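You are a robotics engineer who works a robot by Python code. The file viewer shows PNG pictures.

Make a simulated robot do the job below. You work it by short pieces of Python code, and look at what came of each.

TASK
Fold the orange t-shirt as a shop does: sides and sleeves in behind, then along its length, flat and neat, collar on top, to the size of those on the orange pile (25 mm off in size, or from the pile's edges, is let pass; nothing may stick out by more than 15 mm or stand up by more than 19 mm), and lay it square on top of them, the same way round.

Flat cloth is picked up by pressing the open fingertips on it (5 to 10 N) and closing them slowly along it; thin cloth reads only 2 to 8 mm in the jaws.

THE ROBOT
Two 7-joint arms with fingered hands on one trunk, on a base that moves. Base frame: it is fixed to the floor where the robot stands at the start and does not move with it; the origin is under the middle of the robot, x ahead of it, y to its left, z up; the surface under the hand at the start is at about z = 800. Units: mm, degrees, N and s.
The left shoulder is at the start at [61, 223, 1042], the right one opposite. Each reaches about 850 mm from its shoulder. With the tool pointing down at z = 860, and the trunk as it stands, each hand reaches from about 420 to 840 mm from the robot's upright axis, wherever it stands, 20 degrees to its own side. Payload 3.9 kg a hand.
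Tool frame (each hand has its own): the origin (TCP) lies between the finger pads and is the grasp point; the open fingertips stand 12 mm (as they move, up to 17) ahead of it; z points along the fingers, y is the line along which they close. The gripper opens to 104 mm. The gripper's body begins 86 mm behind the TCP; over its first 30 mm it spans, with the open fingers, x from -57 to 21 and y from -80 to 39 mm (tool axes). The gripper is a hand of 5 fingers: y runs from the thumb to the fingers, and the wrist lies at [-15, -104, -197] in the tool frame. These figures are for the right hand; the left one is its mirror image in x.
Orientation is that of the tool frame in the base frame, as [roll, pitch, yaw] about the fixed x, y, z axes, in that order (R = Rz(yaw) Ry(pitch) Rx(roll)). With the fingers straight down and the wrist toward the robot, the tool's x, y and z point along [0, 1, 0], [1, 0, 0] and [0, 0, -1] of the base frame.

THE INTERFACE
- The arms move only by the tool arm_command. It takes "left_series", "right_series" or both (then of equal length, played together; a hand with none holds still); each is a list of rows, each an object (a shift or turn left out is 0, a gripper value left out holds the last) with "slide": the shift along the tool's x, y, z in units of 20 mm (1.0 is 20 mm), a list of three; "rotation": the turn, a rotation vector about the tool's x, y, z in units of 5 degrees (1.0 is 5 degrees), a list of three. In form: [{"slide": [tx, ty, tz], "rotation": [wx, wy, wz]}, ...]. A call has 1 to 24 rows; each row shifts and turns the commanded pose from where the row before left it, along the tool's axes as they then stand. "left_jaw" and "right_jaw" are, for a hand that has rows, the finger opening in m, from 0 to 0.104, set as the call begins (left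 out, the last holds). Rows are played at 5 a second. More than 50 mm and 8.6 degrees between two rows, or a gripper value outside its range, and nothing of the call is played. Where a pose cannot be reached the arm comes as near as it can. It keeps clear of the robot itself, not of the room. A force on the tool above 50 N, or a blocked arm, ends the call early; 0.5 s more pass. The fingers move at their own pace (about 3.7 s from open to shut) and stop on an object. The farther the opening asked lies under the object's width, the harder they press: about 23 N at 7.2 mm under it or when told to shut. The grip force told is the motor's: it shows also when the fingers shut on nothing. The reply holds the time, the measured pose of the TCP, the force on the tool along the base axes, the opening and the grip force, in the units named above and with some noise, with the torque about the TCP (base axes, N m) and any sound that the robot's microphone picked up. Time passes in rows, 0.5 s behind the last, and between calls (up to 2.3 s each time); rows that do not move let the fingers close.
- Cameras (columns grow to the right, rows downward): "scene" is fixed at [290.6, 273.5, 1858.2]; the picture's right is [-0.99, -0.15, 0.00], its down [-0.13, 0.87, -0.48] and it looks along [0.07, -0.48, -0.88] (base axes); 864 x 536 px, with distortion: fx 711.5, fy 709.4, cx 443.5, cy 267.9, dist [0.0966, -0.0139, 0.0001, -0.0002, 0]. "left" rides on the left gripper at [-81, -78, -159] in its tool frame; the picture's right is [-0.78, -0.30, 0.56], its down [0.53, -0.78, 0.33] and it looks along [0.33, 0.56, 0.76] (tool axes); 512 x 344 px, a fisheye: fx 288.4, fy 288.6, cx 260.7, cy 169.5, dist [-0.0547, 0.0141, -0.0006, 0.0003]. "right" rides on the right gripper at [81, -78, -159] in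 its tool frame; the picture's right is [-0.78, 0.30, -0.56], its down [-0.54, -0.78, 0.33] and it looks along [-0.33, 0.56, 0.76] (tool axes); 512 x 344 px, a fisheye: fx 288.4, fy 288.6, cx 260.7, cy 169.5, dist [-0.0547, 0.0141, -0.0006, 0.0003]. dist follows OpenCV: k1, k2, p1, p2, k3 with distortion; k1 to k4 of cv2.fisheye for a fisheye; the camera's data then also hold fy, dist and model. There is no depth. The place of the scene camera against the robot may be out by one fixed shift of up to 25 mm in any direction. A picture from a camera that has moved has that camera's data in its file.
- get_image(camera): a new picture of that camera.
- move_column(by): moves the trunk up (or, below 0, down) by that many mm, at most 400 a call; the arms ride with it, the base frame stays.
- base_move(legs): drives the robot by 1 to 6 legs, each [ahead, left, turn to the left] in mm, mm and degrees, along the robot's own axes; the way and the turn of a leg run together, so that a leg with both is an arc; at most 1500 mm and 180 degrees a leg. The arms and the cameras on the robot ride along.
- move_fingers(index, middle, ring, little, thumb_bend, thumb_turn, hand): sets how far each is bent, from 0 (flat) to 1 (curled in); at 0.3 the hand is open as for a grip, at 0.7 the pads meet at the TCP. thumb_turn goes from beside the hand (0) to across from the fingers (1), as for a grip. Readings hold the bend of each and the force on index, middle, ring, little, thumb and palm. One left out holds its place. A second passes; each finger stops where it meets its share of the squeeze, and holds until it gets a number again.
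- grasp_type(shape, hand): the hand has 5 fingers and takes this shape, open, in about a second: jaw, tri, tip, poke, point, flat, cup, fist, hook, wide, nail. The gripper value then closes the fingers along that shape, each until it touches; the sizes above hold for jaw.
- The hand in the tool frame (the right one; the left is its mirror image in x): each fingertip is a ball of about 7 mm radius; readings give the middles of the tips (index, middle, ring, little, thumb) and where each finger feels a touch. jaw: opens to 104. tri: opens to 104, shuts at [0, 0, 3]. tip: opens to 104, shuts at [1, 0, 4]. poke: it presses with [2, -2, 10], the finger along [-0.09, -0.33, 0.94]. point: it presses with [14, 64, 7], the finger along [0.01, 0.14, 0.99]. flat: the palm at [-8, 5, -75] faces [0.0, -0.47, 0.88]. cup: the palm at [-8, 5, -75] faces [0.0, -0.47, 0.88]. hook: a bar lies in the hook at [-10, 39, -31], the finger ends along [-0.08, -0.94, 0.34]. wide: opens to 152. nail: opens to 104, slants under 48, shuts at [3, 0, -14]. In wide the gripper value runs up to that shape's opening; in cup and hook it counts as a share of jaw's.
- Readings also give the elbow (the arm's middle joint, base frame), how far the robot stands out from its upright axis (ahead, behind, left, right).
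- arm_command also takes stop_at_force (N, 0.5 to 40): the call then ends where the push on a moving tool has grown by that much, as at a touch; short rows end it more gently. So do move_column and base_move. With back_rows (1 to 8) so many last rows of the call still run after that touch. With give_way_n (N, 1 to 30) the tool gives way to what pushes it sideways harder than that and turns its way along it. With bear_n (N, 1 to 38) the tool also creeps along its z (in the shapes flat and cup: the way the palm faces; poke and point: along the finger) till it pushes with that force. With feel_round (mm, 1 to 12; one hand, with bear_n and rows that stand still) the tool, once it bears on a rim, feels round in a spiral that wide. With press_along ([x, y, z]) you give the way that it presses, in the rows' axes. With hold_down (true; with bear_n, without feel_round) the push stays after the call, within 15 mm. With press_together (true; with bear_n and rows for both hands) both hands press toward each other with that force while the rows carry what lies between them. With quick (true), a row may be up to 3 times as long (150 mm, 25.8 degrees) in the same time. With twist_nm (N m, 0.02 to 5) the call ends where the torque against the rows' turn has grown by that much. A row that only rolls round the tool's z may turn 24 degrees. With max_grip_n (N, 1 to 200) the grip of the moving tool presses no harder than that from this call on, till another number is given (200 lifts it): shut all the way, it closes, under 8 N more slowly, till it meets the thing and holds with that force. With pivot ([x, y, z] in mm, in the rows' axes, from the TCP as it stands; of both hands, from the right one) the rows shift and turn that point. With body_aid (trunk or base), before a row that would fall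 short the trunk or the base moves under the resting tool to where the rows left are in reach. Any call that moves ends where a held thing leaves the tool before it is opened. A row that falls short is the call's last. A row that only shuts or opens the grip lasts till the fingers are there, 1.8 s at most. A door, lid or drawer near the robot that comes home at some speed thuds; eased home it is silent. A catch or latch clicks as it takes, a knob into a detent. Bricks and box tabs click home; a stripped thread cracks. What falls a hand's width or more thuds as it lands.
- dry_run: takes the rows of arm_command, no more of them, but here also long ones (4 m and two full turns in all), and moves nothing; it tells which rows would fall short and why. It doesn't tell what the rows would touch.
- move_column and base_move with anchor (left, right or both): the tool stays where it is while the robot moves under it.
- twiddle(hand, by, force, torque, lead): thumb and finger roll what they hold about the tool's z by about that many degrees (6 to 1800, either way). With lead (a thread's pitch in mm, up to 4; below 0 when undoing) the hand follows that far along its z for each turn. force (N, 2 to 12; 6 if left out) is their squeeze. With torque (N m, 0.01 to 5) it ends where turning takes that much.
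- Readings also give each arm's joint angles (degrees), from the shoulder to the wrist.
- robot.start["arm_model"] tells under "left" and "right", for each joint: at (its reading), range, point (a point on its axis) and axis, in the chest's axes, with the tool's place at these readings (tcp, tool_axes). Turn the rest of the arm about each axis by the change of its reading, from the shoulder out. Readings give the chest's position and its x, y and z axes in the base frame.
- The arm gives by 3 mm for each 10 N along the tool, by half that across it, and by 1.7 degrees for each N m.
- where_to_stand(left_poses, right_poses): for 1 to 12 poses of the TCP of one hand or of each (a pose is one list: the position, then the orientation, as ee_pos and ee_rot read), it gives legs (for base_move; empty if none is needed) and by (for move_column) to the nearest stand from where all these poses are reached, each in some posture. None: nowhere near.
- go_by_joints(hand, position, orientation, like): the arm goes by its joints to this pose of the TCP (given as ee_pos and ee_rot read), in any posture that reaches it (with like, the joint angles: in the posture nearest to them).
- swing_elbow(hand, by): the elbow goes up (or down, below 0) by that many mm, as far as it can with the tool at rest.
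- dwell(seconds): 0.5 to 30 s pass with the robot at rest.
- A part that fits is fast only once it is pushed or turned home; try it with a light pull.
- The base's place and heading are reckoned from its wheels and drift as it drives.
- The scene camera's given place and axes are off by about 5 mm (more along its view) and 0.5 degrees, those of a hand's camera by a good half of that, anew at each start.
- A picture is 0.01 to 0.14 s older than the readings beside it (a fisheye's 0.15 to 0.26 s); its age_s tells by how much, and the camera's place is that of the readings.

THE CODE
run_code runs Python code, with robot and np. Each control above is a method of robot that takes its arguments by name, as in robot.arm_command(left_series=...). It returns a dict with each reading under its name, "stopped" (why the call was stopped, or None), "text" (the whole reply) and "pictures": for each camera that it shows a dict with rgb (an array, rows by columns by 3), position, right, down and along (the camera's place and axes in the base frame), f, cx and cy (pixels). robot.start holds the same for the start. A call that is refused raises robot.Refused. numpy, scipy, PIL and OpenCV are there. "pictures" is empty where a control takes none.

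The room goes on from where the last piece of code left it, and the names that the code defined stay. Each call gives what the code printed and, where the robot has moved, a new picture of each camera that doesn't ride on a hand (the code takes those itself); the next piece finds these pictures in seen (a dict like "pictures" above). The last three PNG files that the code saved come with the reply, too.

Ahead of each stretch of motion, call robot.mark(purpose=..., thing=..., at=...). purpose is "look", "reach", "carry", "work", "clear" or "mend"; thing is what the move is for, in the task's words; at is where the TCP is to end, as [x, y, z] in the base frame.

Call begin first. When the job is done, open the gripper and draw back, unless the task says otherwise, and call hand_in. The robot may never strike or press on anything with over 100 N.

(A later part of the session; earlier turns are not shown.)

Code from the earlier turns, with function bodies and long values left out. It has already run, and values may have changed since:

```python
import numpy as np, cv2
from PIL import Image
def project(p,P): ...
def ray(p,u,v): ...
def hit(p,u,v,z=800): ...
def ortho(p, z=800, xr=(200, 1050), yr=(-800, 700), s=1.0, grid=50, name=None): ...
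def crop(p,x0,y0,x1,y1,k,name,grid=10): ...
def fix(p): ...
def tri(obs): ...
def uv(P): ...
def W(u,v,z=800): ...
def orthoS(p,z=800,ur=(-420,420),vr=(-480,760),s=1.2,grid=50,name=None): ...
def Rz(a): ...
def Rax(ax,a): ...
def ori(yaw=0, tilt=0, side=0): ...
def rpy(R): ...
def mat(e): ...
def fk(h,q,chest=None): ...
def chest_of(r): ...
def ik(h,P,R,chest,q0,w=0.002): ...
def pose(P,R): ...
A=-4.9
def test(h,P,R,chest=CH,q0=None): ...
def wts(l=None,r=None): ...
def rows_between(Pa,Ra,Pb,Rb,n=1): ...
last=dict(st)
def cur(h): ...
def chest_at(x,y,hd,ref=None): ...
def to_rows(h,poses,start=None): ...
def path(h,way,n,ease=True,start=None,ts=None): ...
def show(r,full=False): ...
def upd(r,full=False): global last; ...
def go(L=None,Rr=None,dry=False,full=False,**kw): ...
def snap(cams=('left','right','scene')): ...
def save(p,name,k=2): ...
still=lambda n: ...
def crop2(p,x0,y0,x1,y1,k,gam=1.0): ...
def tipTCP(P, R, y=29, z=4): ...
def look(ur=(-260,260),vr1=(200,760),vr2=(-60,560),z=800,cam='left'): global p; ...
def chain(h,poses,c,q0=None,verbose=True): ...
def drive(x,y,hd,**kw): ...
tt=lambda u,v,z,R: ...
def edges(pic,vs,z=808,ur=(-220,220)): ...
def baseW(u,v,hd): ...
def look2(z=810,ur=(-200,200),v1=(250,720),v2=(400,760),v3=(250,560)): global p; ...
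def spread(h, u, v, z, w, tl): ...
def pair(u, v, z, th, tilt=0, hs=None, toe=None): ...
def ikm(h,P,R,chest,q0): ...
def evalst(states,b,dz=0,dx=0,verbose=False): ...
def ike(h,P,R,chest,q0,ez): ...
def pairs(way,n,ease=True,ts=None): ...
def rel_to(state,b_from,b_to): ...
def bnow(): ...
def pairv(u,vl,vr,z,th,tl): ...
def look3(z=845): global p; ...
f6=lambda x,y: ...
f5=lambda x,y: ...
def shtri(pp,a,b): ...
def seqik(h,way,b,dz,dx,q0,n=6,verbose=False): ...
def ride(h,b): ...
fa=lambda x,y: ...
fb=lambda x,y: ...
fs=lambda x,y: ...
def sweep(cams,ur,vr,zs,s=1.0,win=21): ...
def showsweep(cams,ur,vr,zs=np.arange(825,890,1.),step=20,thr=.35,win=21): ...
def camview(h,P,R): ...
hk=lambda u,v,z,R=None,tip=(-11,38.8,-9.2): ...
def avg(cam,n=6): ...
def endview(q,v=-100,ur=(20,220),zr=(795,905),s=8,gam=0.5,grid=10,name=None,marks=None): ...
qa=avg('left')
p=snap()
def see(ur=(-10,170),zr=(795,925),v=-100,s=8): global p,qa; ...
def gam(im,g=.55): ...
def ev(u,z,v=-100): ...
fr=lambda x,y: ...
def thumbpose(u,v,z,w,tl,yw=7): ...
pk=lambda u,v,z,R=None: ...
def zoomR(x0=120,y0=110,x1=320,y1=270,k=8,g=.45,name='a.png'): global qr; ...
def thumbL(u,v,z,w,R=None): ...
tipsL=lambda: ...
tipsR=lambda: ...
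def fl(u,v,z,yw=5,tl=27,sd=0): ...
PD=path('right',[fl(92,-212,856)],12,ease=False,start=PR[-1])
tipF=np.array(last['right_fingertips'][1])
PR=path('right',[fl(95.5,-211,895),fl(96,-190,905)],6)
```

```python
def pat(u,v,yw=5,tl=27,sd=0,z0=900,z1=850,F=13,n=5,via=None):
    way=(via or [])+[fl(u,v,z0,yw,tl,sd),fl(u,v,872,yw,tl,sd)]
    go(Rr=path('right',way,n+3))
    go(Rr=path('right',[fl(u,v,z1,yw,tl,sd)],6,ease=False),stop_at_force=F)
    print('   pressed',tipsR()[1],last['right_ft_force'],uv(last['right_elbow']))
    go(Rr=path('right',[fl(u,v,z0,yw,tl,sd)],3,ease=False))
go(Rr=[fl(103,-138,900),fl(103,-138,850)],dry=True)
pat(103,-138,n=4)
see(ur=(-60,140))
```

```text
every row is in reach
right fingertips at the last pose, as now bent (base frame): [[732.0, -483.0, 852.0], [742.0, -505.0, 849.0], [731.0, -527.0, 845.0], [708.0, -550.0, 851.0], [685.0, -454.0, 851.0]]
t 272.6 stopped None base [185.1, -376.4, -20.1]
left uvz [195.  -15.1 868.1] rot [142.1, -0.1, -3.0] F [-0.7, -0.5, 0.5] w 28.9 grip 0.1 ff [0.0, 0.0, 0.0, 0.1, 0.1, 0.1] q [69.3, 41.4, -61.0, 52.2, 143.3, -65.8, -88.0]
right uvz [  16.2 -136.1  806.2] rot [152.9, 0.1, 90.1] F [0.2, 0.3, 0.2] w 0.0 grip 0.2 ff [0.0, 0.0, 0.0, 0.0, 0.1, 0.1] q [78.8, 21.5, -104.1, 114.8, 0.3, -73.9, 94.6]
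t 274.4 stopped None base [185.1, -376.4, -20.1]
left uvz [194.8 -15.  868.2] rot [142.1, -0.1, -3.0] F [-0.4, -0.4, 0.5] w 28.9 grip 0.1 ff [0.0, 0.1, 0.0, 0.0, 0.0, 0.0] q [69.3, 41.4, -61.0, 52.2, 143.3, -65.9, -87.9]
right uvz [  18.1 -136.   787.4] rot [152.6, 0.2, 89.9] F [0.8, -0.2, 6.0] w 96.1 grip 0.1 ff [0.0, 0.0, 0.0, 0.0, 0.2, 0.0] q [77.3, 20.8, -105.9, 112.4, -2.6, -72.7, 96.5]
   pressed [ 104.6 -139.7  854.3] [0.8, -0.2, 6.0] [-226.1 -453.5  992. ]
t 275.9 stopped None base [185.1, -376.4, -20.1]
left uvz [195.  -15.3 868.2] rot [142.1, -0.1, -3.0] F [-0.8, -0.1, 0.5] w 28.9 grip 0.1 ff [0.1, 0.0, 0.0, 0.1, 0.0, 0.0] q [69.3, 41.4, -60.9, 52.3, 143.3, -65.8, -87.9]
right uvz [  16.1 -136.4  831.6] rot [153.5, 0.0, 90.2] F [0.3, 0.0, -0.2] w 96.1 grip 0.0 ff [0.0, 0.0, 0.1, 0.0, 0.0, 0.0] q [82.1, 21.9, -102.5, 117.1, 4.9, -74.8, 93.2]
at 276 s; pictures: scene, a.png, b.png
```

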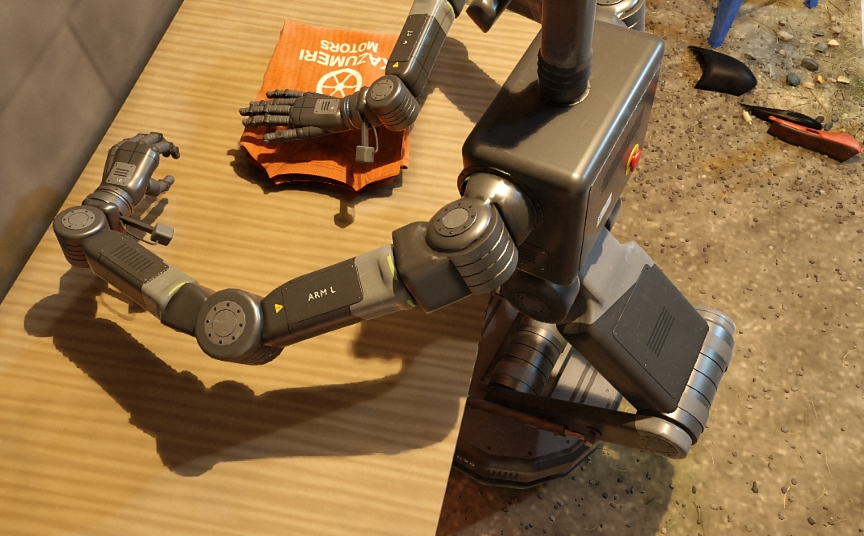

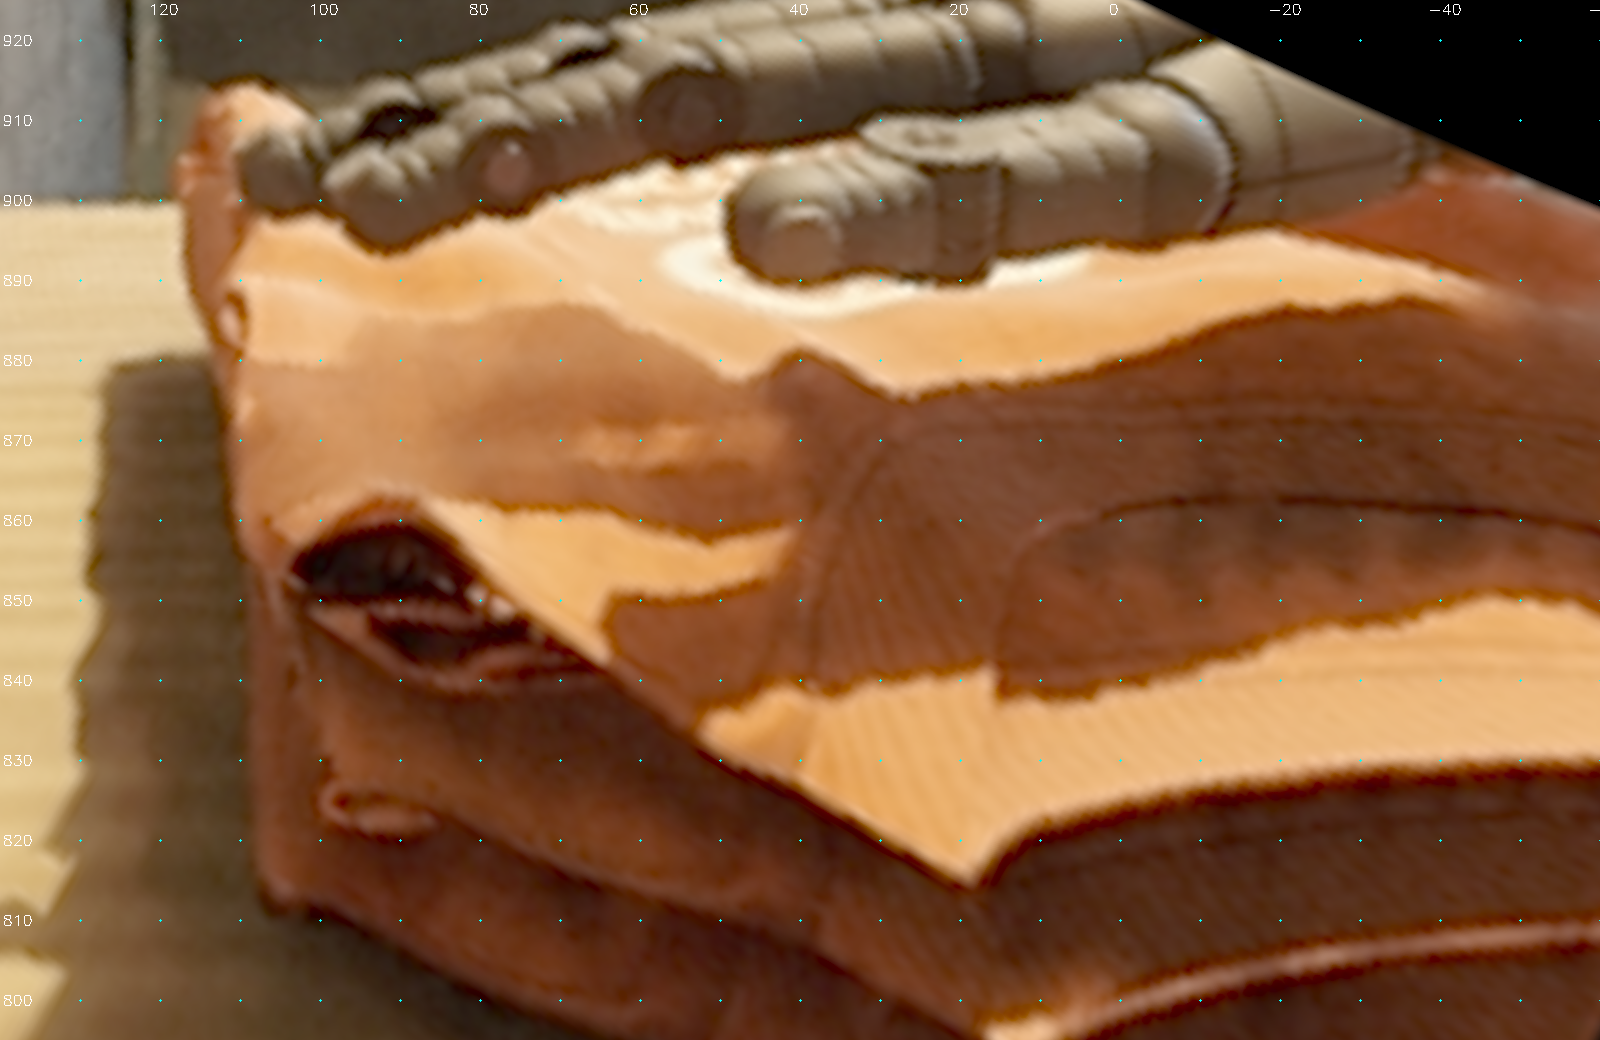

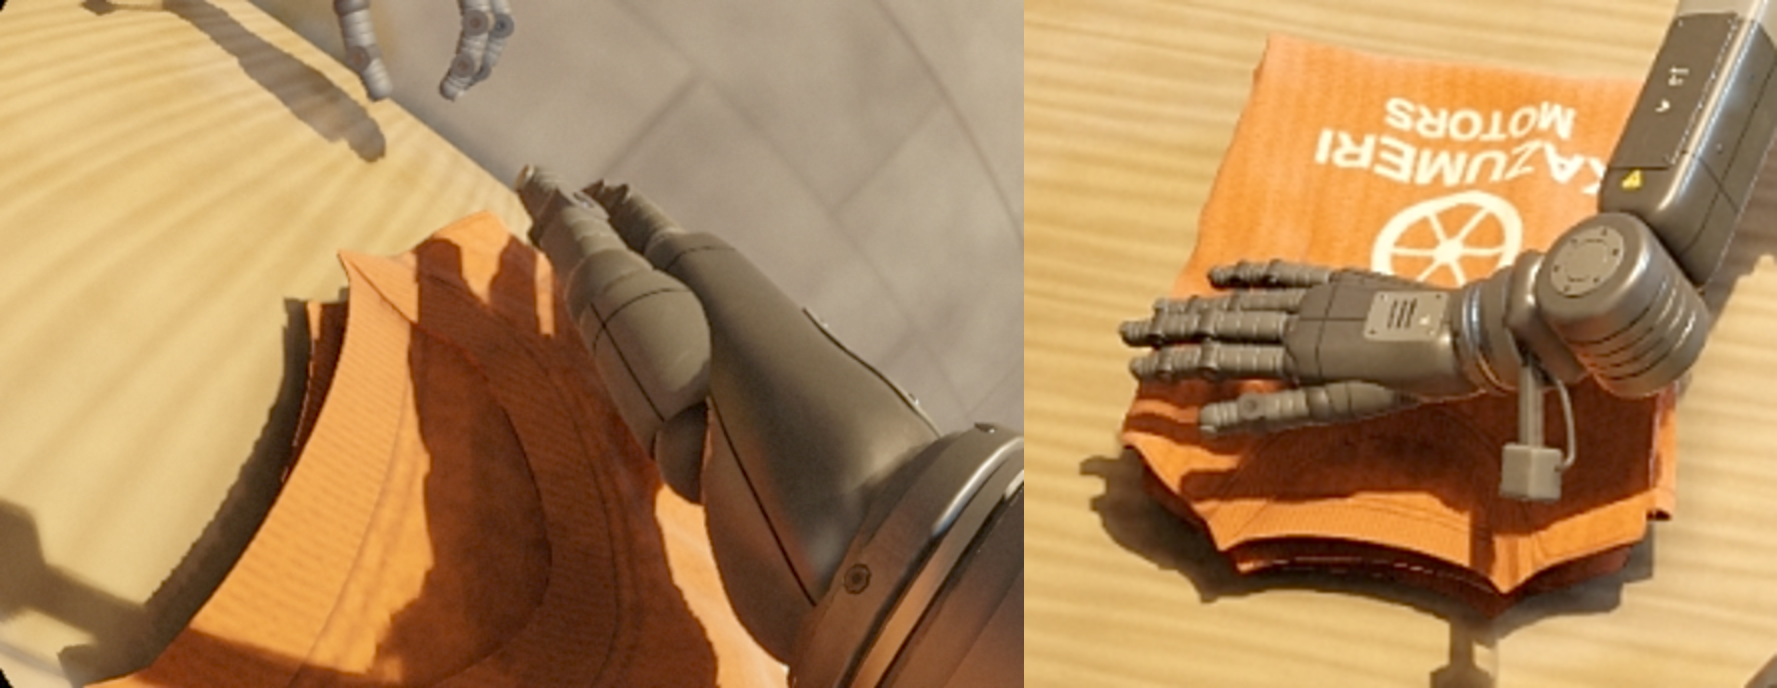

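```python
seq=[fl(-25,-165,900,40),fl(-25,-165,850,40),fl(-25,-165,900,40),fl(126,-376,905,4,29),fl(126,-376,850,4,29),fl(126,-376,905,4,29),fl(0,-384,905,8,29),fl(0,-384,850,8,29)]
go(Rr=seq,dry=True)
c=chest_of(last);chain('right',seq,c)
```

```text
every row is in reach
right fingertips at the last pose, as now bent (base frame): [[606.0, -720.0, 848.0], [618.0, -742.0, 849.0], [609.0, -763.0, 844.0], [585.0, -788.0, 848.0], [559.0, -694.0, 849.0]]
    r [ -97.1 -212.8  834.3] [  91.   57. -115.  131.   -3.  -23.   79.] 0.0 [ 233. -911. 1073.]
    r [ -97.1 -212.8  784.3] [  78.   56. -111.  126.  -13.  -21.   82.] 0.0 [ 231. -905. 1032.]
    r [ -97.1 -212.8  834.3] [  91.   57. -115.  131.   -3.  -23.   79.] 0.0 [ 233. -911. 1073.]
    r [  41.9 -372.2  836.4] [  89.   56. -107.  112.   -0.  -37.   92.] 0.0 [ 242. -907. 1067.]
    r [  41.9 -372.2  781.4] [  79.   53. -105.  106.  -11.  -36.   98.] 0.0 [ 248. -900. 1032.]
    r [  41.9 -372.2  836.4] [  88.   56. -107.  112.    0.  -37.   92.] 0.0 [ 242. -907. 1067.]
    r [ -84.1 -386.   836.4] [  84.   77. -110.  131.  -12.  -33.   92.] 0.0 [ 119. -921. 1074.]
    r [ -84.1 -386.   781.4] [  74.   73. -109.  125.  -28.  -34.  104.] 0.0 [ 136. -920. 1051.]
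at 276 s; pictures: scene
```

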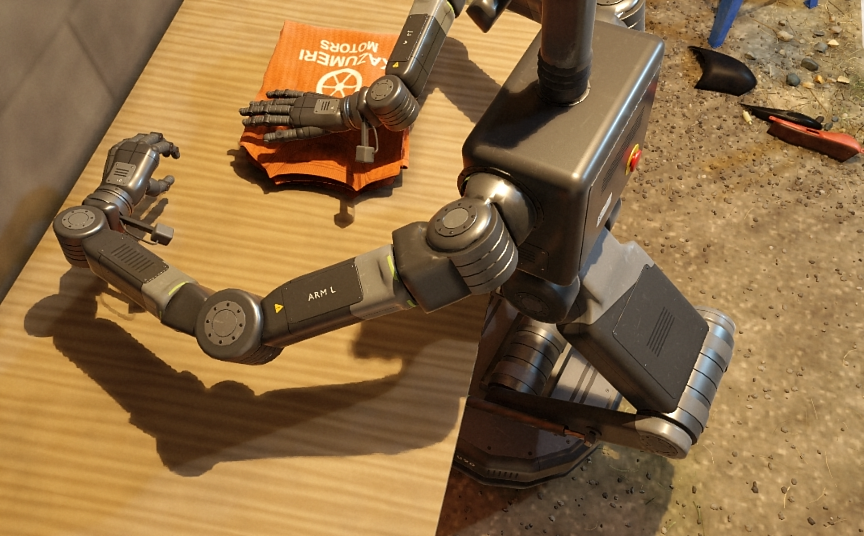

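```python
import inspect
look3(850)
print(tipsR(),tipsL())
Image.fromarray(crop2(p['scene'],180,0,480,250,4,0.7)).save('a.png')
```

```text
[array([  89.8, -117.3,  895.5]), array([ 103.4, -140.4,  895.9]), array([  94.9, -161.6,  891.2]), array([  71.9, -186.3,  897.2]), array([ 41.9, -94.4, 899.1])] [array([189.7, -33.9, 878.7]), array([207.2, -34.7, 878. ]), array([222.8, -31.3, 881.5]), array([238.2, -23.4, 893.2]), array([1.948e+02, 4.000e-01, 8.526e+02])]
at 276 s; pictures: b.png, c.png, a.png
```

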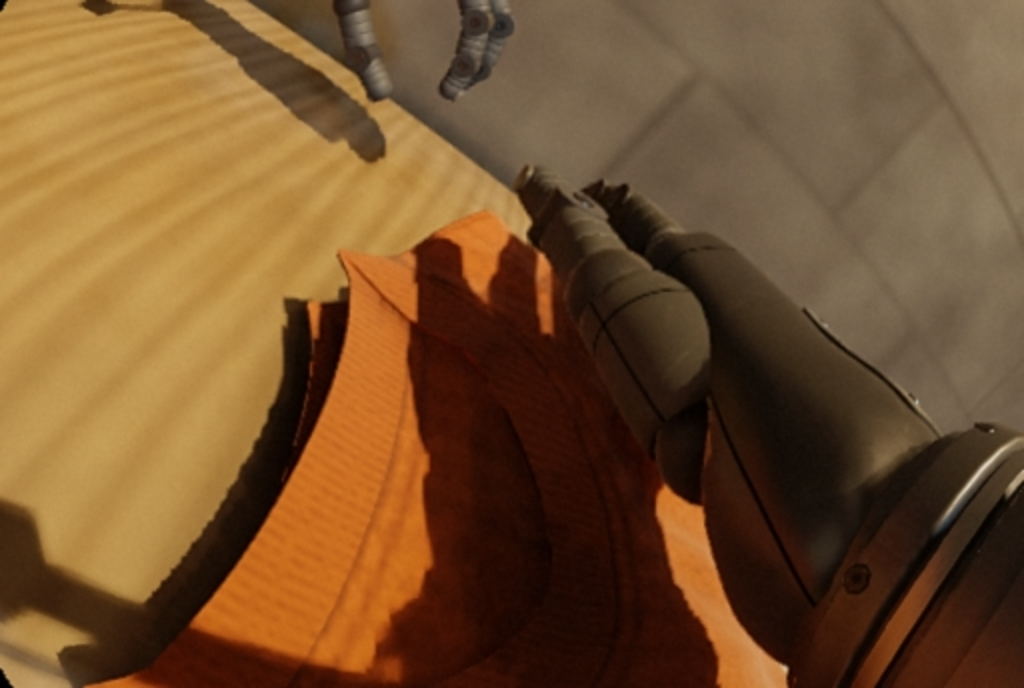

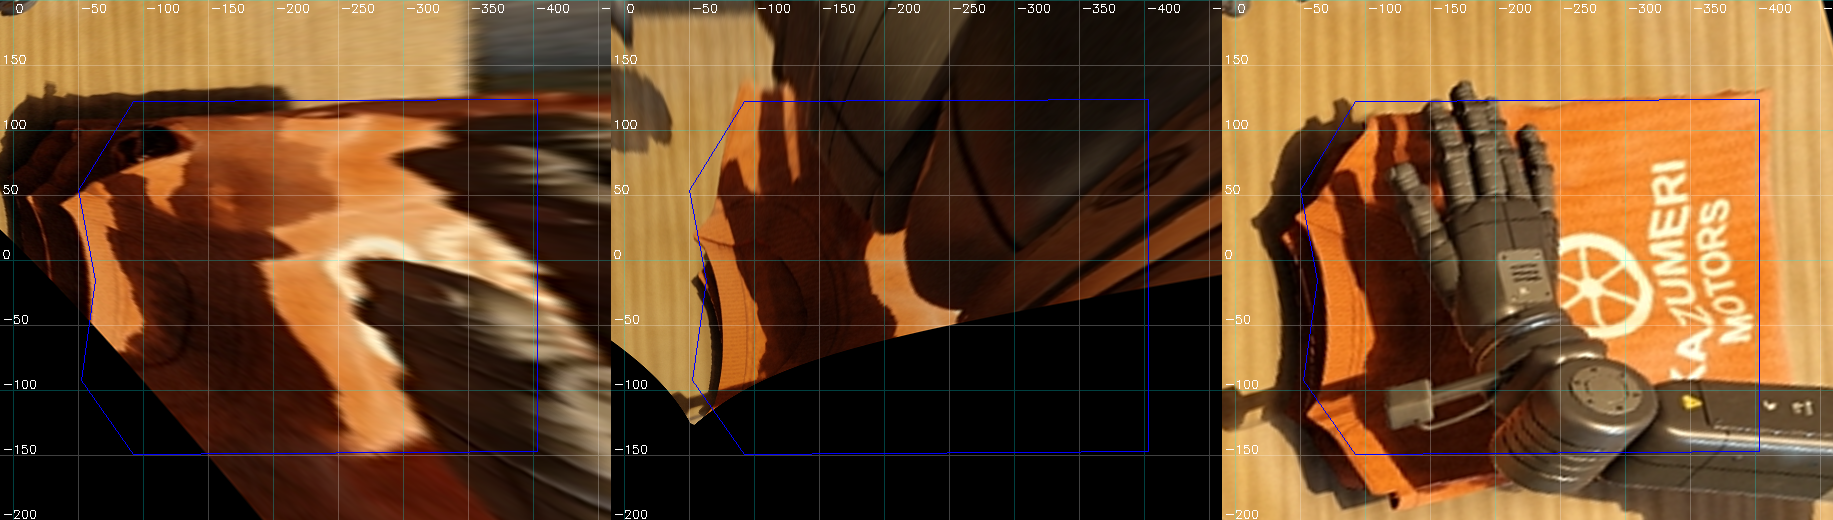

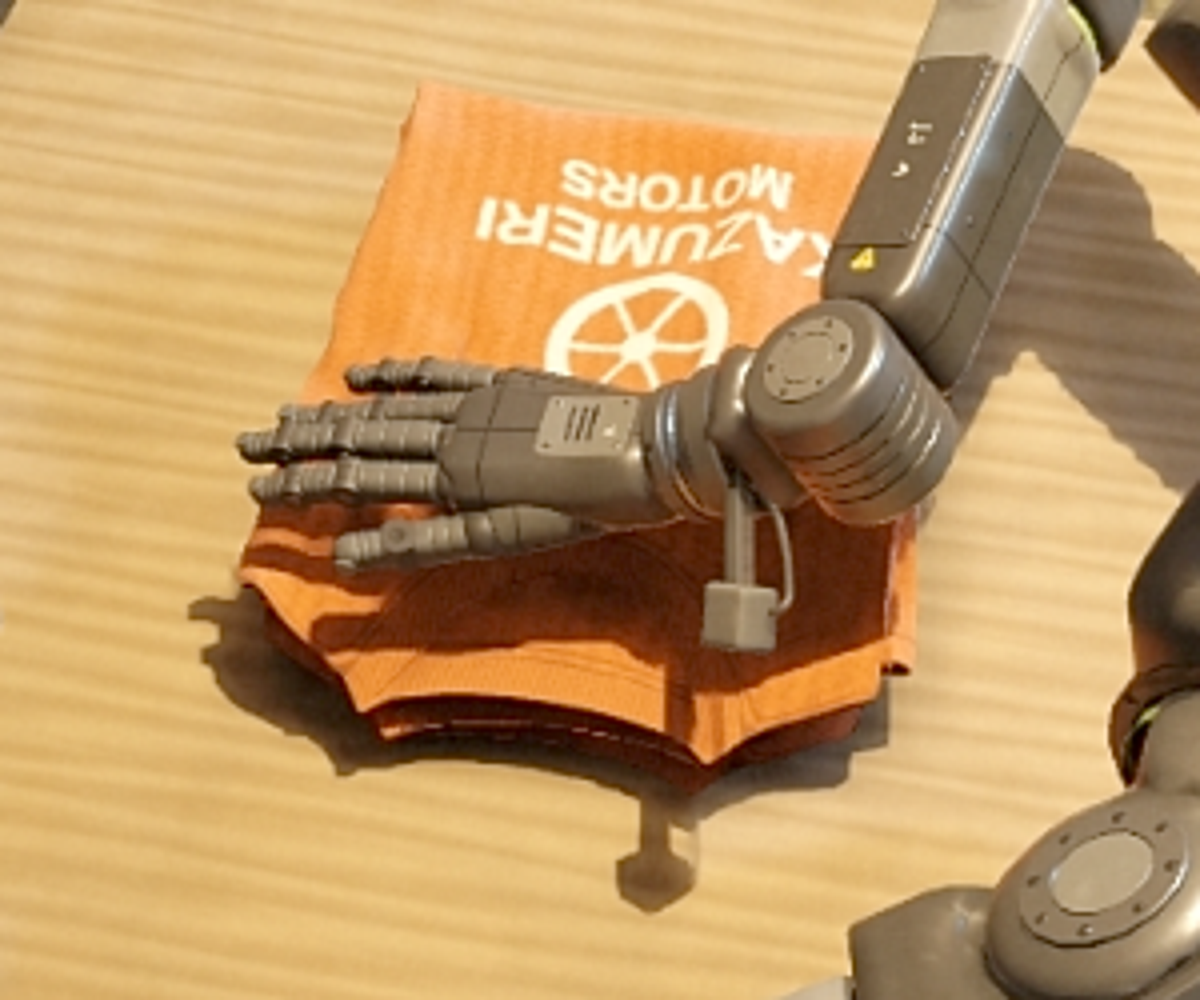

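```python
go(Rr=path('right',[fl(115,-260,910,5,28),fl(126,-376,905,4,29),fl(126,-376,872,4,29),fl(126,-376,850,4,29)],12),dry=True)
print(last['right_joint angles'],uv(last['right_elbow']))
```

```text
every row is in reach
right fingertips at the last pose, as now bent (base frame): [[734.0, -721.0, 848.0], [744.0, -745.0, 849.0], [734.0, -766.0, 844.0], [708.0, -788.0, 848.0], [689.0, -693.0, 849.0]]
[82.1, 21.9, -102.5, 117.1, 4.9, -74.8, 93.2] [-221.4 -461.1 1019. ]
at 276 s; pictures: scene
```

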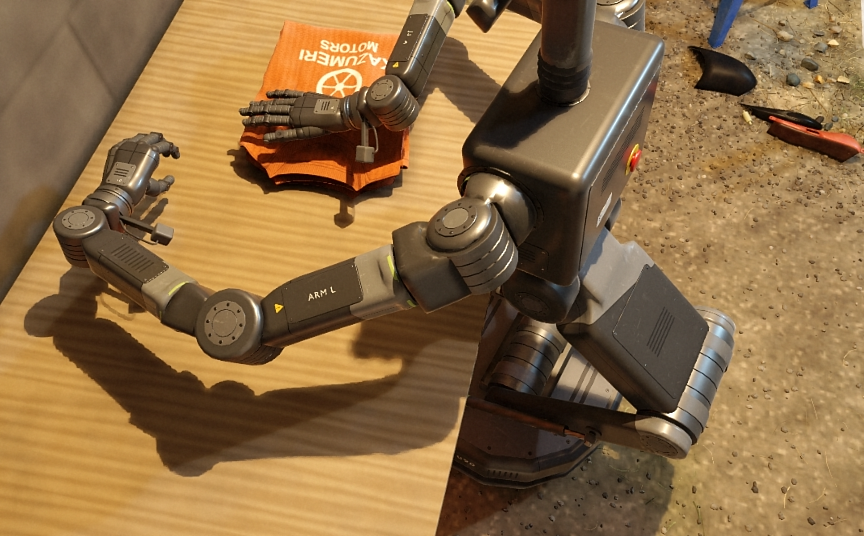

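```python
robot.mark(purpose='work',thing='orange t-shirt (pat the fold flat)',at=[float(x) for x in fl(126,-376,852,4,29)[0]])
pat(124,-376,yw=4,tl=29,z0=903,z1=853,F=11,n=7,via=[fl(115,-260,908,5,28)])
go(Rr=path('right',[fl(0,-384,905,8,29),fl(0,-384,853,8,29)],10),dry=True)
see(ur=(-60,170),v=-380,zr=(795,925),s=6)
```

```text
t 278.9 stopped None base [185.1, -376.4, -20.1]
left uvz [194.9 -15.7 868.3] rot [142.1, -0.1, -3.0] F [-0.3, 0.1, 0.2] w 28.9 grip 0.0 ff [0.0, 0.0, 0.1, 0.1, 0.1, 0.1] q [69.3, 41.4, -60.9, 52.3, 143.3, -65.8, -87.9]
right uvz [  40.4 -372.2  802.3] rot [151.2, -0.1, 88.9] F [0.1, -0.1, 0.0] w 96.1 grip 0.1 ff [0.1, 0.0, 0.0, 0.0, 0.1, 0.1] q [80.3, 54.8, -102.6, 109.5, -5.1, -36.8, 92.6]
t 280.7 stopped None base [185.1, -376.4, -20.1]
left uvz [194.4 -15.6 868. ] rot [142.1, -0.1, -3.0] F [-0.2, 0.4, 0.3] w 28.9 grip 0.0 ff [0.0, 0.1, 0.0, 0.0, 0.1, 0.1] q [69.4, 41.4, -60.9, 52.2, 143.3, -65.9, -87.9]
right uvz [  40.  -371.8  787.4] rot [151.1, -0.2, 89.3] F [-0.5, 0.1, 6.6] w 96.1 grip 0.0 ff [0.0, 0.1, 0.0, 0.0, 0.0, 0.1] q [79.1, 54.1, -103.6, 107.8, -8.9, -35.9, 95.8]
   pressed [ 124.5 -377.6  855.2] [-0.5, 0.1, 6.6] [-361.  -577.4 1032. ]
t 281.8 stopped None base [185.1, -376.4, -20.1]
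left uvz [194.9 -15.7 868.3] rot [142.1, -0.1, -2.9] F [-0.2, 0.4, 0.5] w 28.9 grip 0.0 ff [0.1, 0.1, 0.0, 0.0, 0.1, 0.1] q [69.4, 41.5, -60.9, 52.4, 143.3, -65.8, -87.8]
right uvz [  39.2 -371.6  831.1] rot [150.8, 0.3, 89.3] F [0.1, 0.2, -0.8] w 96.1 grip 0.0 ff [0.0, 0.1, 0.0, 0.0, 0.0, 0.1] q [85.2, 56.3, -103.9, 112.6, -0.3, -37.6, 89.9]
every row is in reach
right fingertips at the last pose, as now bent (base frame): [[606.0, -720.0, 853.0], [618.0, -743.0, 852.0], [610.0, -764.0, 853.0], [585.0, -788.0, 852.0], [559.0, -695.0, 853.0]]
at 282 s; pictures: scene, a.png, b.png
```

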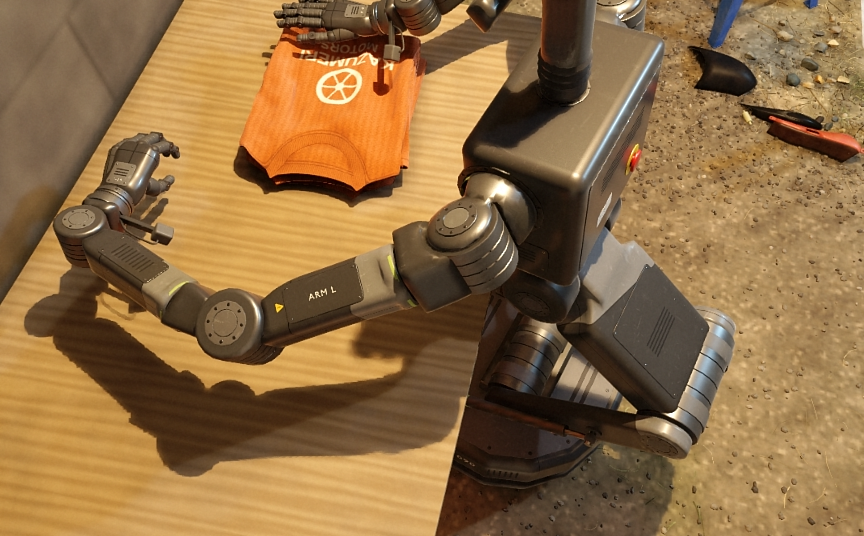

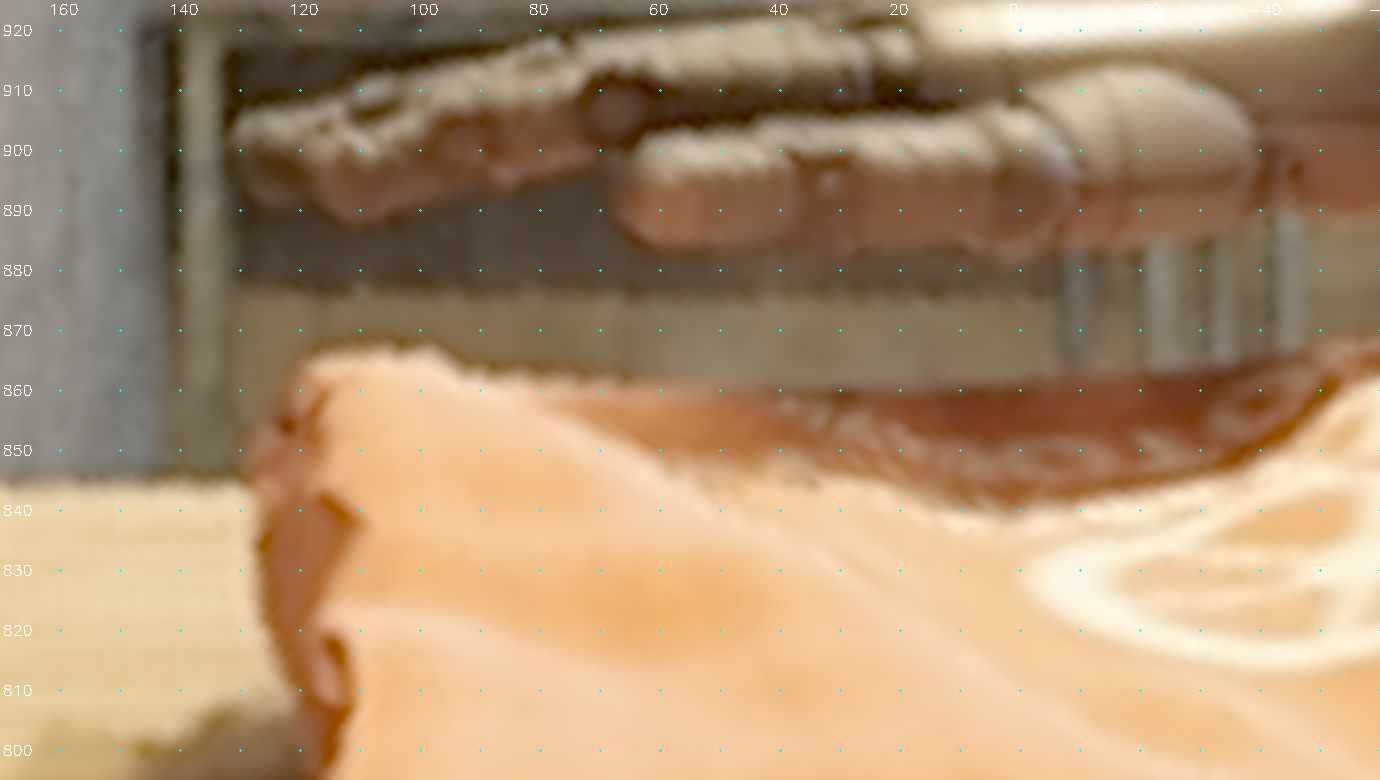

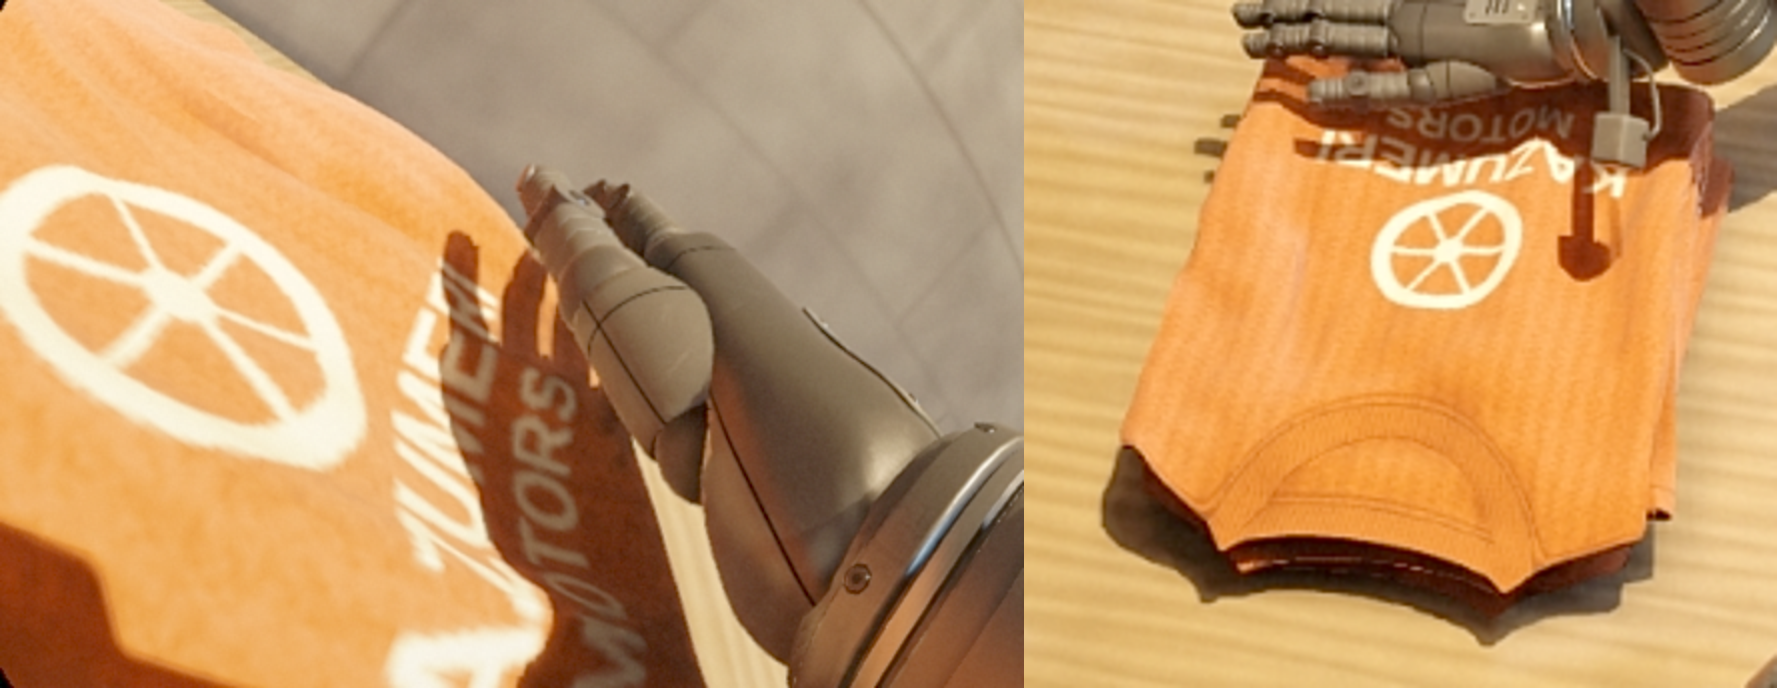

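```python
endview(qa,v=-400,name='c.png',zr=(820,930),ur=(-220,150),s=4.5)
robot.mark(purpose='work',thing='orange t-shirt (pat the fold flat)',at=[float(x) for x in fl(-5,-386,854,8,29)[0]])
pat(-5,-386,yw=8,tl=29,z0=903,z1=854,F=11,n=5,via=[fl(30,-383,903,7,29)])
see(ur=(-220,150),v=-400,zr=(820,930),s=4.5)
```

```text
t 283.9 stopped None base [185.1, -376.4, -20.1]
left uvz [194.6 -16.  868.7] rot [142.2, -0.1, -3.0] F [-0.5, 0.3, 0.5] w 28.9 grip 0.0 ff [0.1, 0.0, 0.0, 0.1, 0.1, 0.1] q [69.4, 41.4, -61.0, 52.2, 143.3, -65.9, -87.9]
right uvz [ -89.5 -387.5  802.9] rot [151.1, -0.2, 92.9] F [0.0, 0.3, -0.1] w 96.1 grip 0.1 ff [0.0, 0.0, 0.0, 0.0, 0.0, 0.0] q [73.2, 76.1, -103.8, 128.9, -20.4, -33.2, 96.8]
t 285.6 stopped None base [185.0, -376.4, -20.1]
left uvz [194.2 -15.8 868.5] rot [142.1, -0.1, -3.0] F [-0.3, 0.3, 0.4] w 28.9 grip 0.0 ff [0.0, 0.1, 0.0, 0.0, 0.0, 0.0] q [69.4, 41.2, -61.0, 51.8, 143.3, -66.0, -88.0]
right uvz [ -88.6 -387.5  788.7] rot [151.0, 0.0, 92.9] F [-1.9, 0.5, 7.6] w 96.1 grip 0.0 ff [0.0, 0.0, 0.1, 0.0, 0.1, 0.1] q [73.0, 74.5, -106.2, 126.8, -25.4, -33.6, 101.0]
   pressed [  -4.1 -387.7  856.7] [-1.9, 0.5, 7.6] [-474.  -605.2 1052. ]
t 286.7 stopped None base [185.1, -376.4, -20.1]
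left uvz [194.8 -15.9 868.3] rot [142.2, -0.1, -3.0] F [-0.4, -0.3, 0.6] w 28.9 grip 0.1 ff [0.0, 0.0, 0.0, 0.1, 0.0, 0.0] q [69.4, 41.3, -61.0, 52.0, 143.3, -66.0, -88.0]
right uvz [ -88.5 -388.9  831.4] rot [150.8, 0.0, 93.3] F [0.3, 0.1, -0.5] w 96.1 grip 0.0 ff [0.0, 0.0, 0.0, 0.1, 0.0, 0.1] q [79.3, 78.3, -105.3, 131.5, -13.0, -32.0, 91.7]
at 287 s; pictures: scene, c.png, a.png, b.png
```

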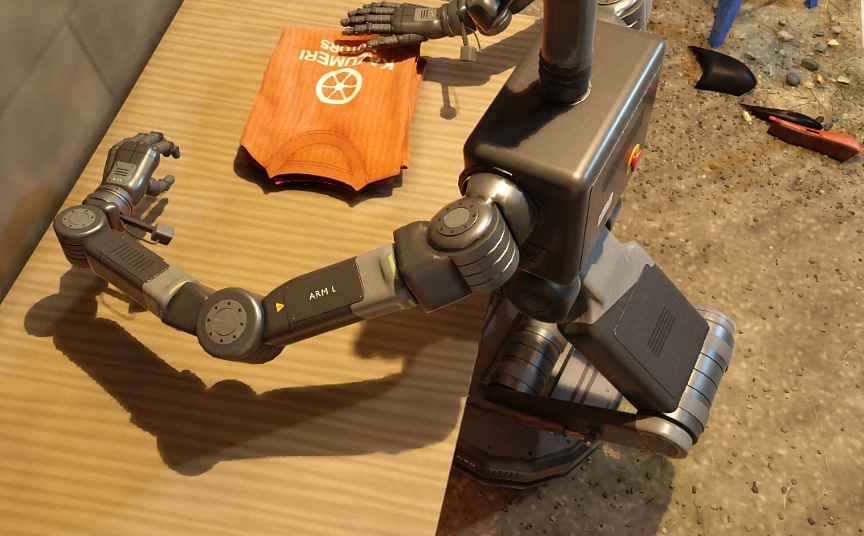

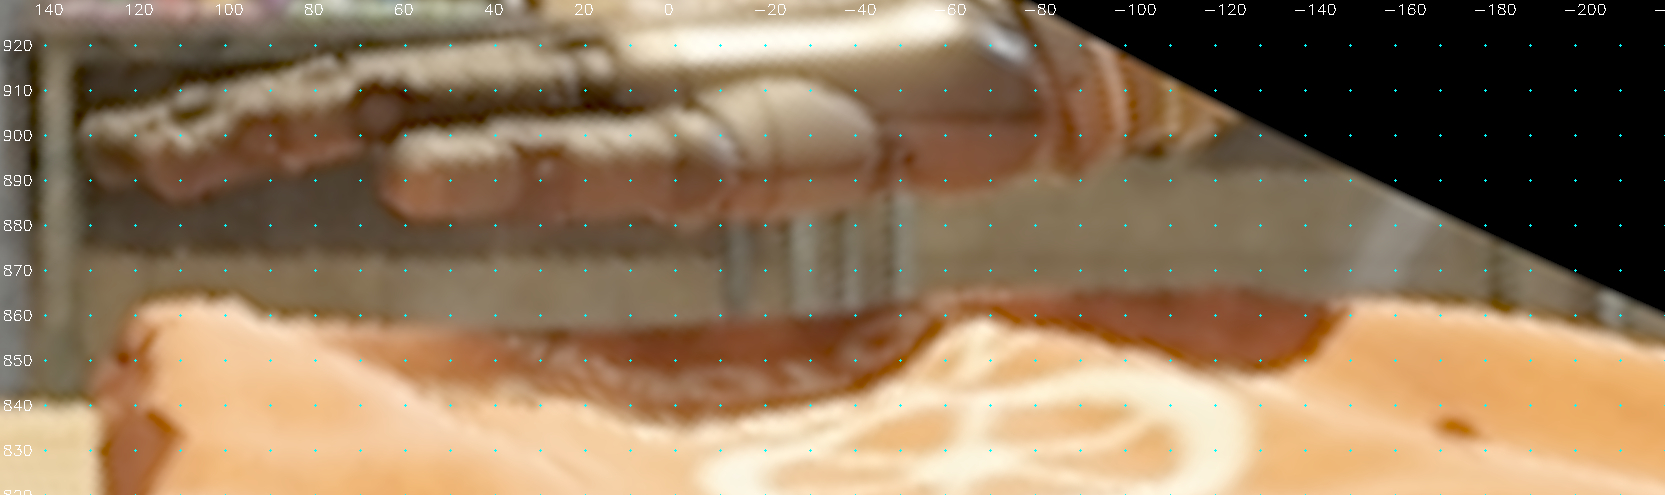

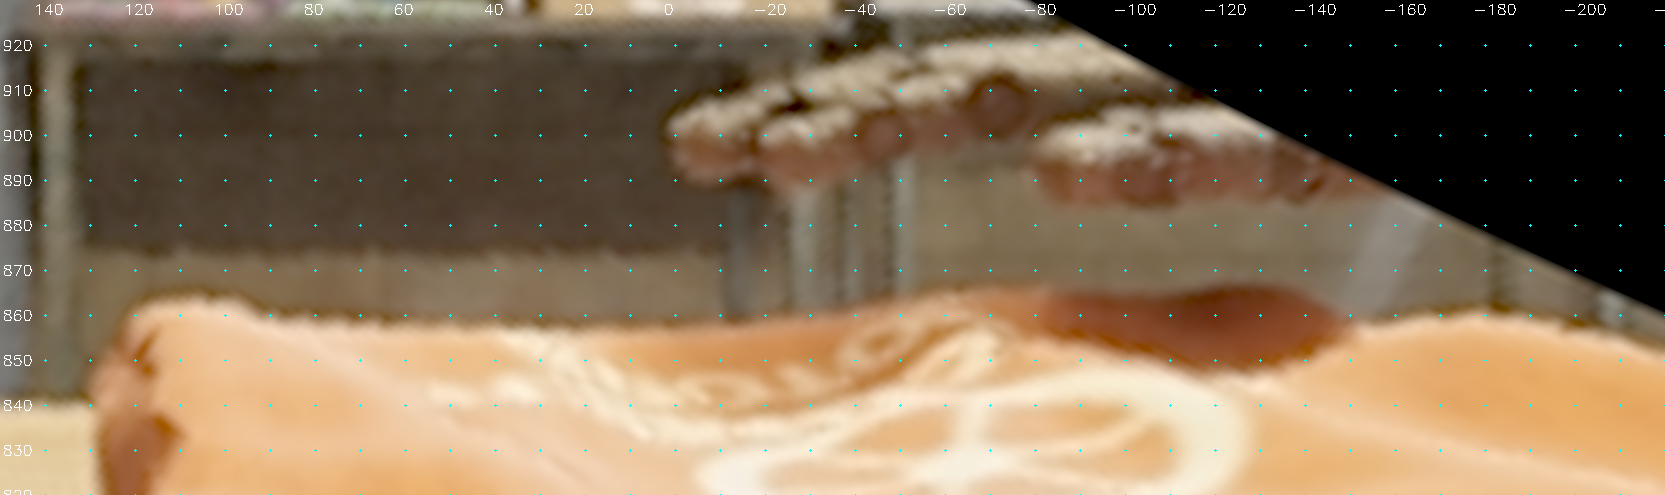

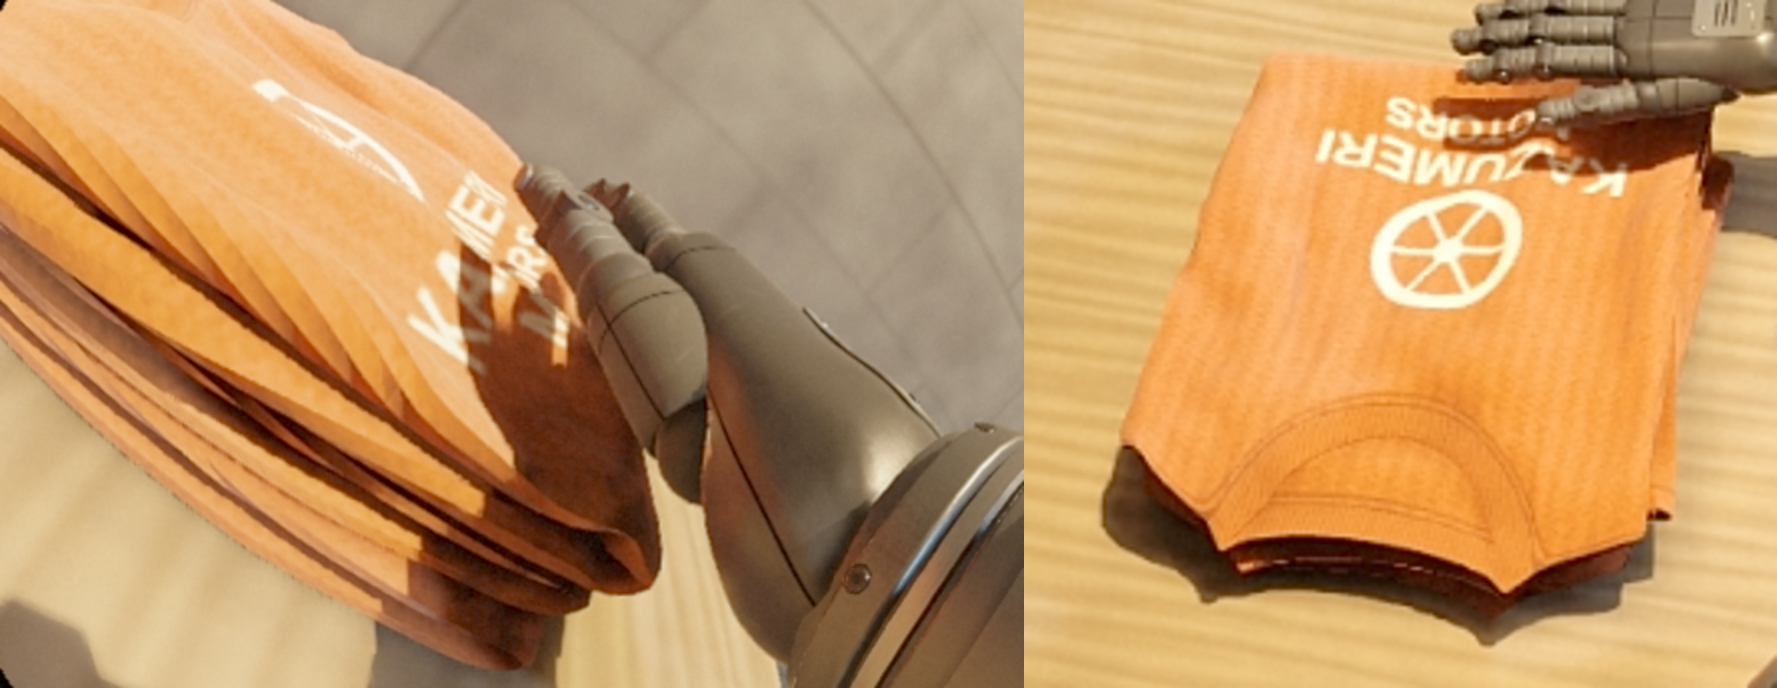

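```python
qr=avg('right',8);qs=avg('scene',6);qa=avg('left',6)
print(uv(qr['position']),uv(qa['position']),uv(qs['position']))
Image.fromarray(crop2({'rgb':qr['rgb'].astype(np.uint8)},0,0,384,344,4,0.7)).save('a.png')
Image.fromarray(np.hstack([orthoS({**q,'rgb':q['rgb'].astype(np.uint8)},z=860,ur=(-220,160),vr=(-440,-20),s=2) for q in (qs,qa)])).save('b.png')
Z,Q=showsweep([qs,qa],(-180,120),(-410,-50))
```

```text
[-244.7 -330.   931.5] [108.7 140.9 947.4] [-413.1  598.9 1858.2]
code71:12: RuntimeWarning: invalid value encountered in log
  g=np.log(im[...,1]+im[...,0]*.5+10);g=gaussian_filter(g,.8)-gaussian_filter(g,4)
      -60  -80 -100 -120 -140 -160 -180 -200 -220 -240 -260 -280 -300 -320 -340 -360 -380 -400
 110   56   54   32    .   46   45   42   45    .   53   65   63   65   53   85   49   40   40
  90   83    .    .    .   62   63   62   65   52   71   55   71   62    .   51   86   42   42
  70    .    .   72   76   63   64   48   67   35   38   40   60   32   37   78   56    .   55
  50    .   87   80   62   50   51   66   39   57   57   71   50   88   57   56   58   37    .
  30   41   46   54   62   51   62   43   83   30   51   51   64   32    .    .   60   35   28
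  10   42    .   45    .   62    .   59   53    .   51   51   52   51   76   81   49   57    .
 -10    .    .    .    .    .    .    .    .    .    .    .    .    .    .    .    .    .    .
 -30    .    .    .    .    .    .    .    .    .    .    .    .    .    .    .    .    .    .
 -50    .    .    .    .    .    .    .    .    .    .    .    .    .    .    .    .    .    .
 -70    .    .    .    .    .    .    .    .    .    .    .    .    .    .    .    .    .    .
 -90    .    .    .    .    .    .    .    .    .    .    .    .    .    .    .    .    .    .
-110    .    .    .    .    .    .    .    .    .    .    .    .    .    .    .    .    .    .
-130    .    .    .    .    .    .    .    .    .    .    .    .    .    .    .    .    .    .
-150    .    .    .    .    .    .    .    .    .    .    .    .    .    .    .    .    .    .
-170    .    .    .    .    .    .    .    .    .    .    .    .    .    .    .    .    .    .
at 287 s; pictures: a.png, b.png
```

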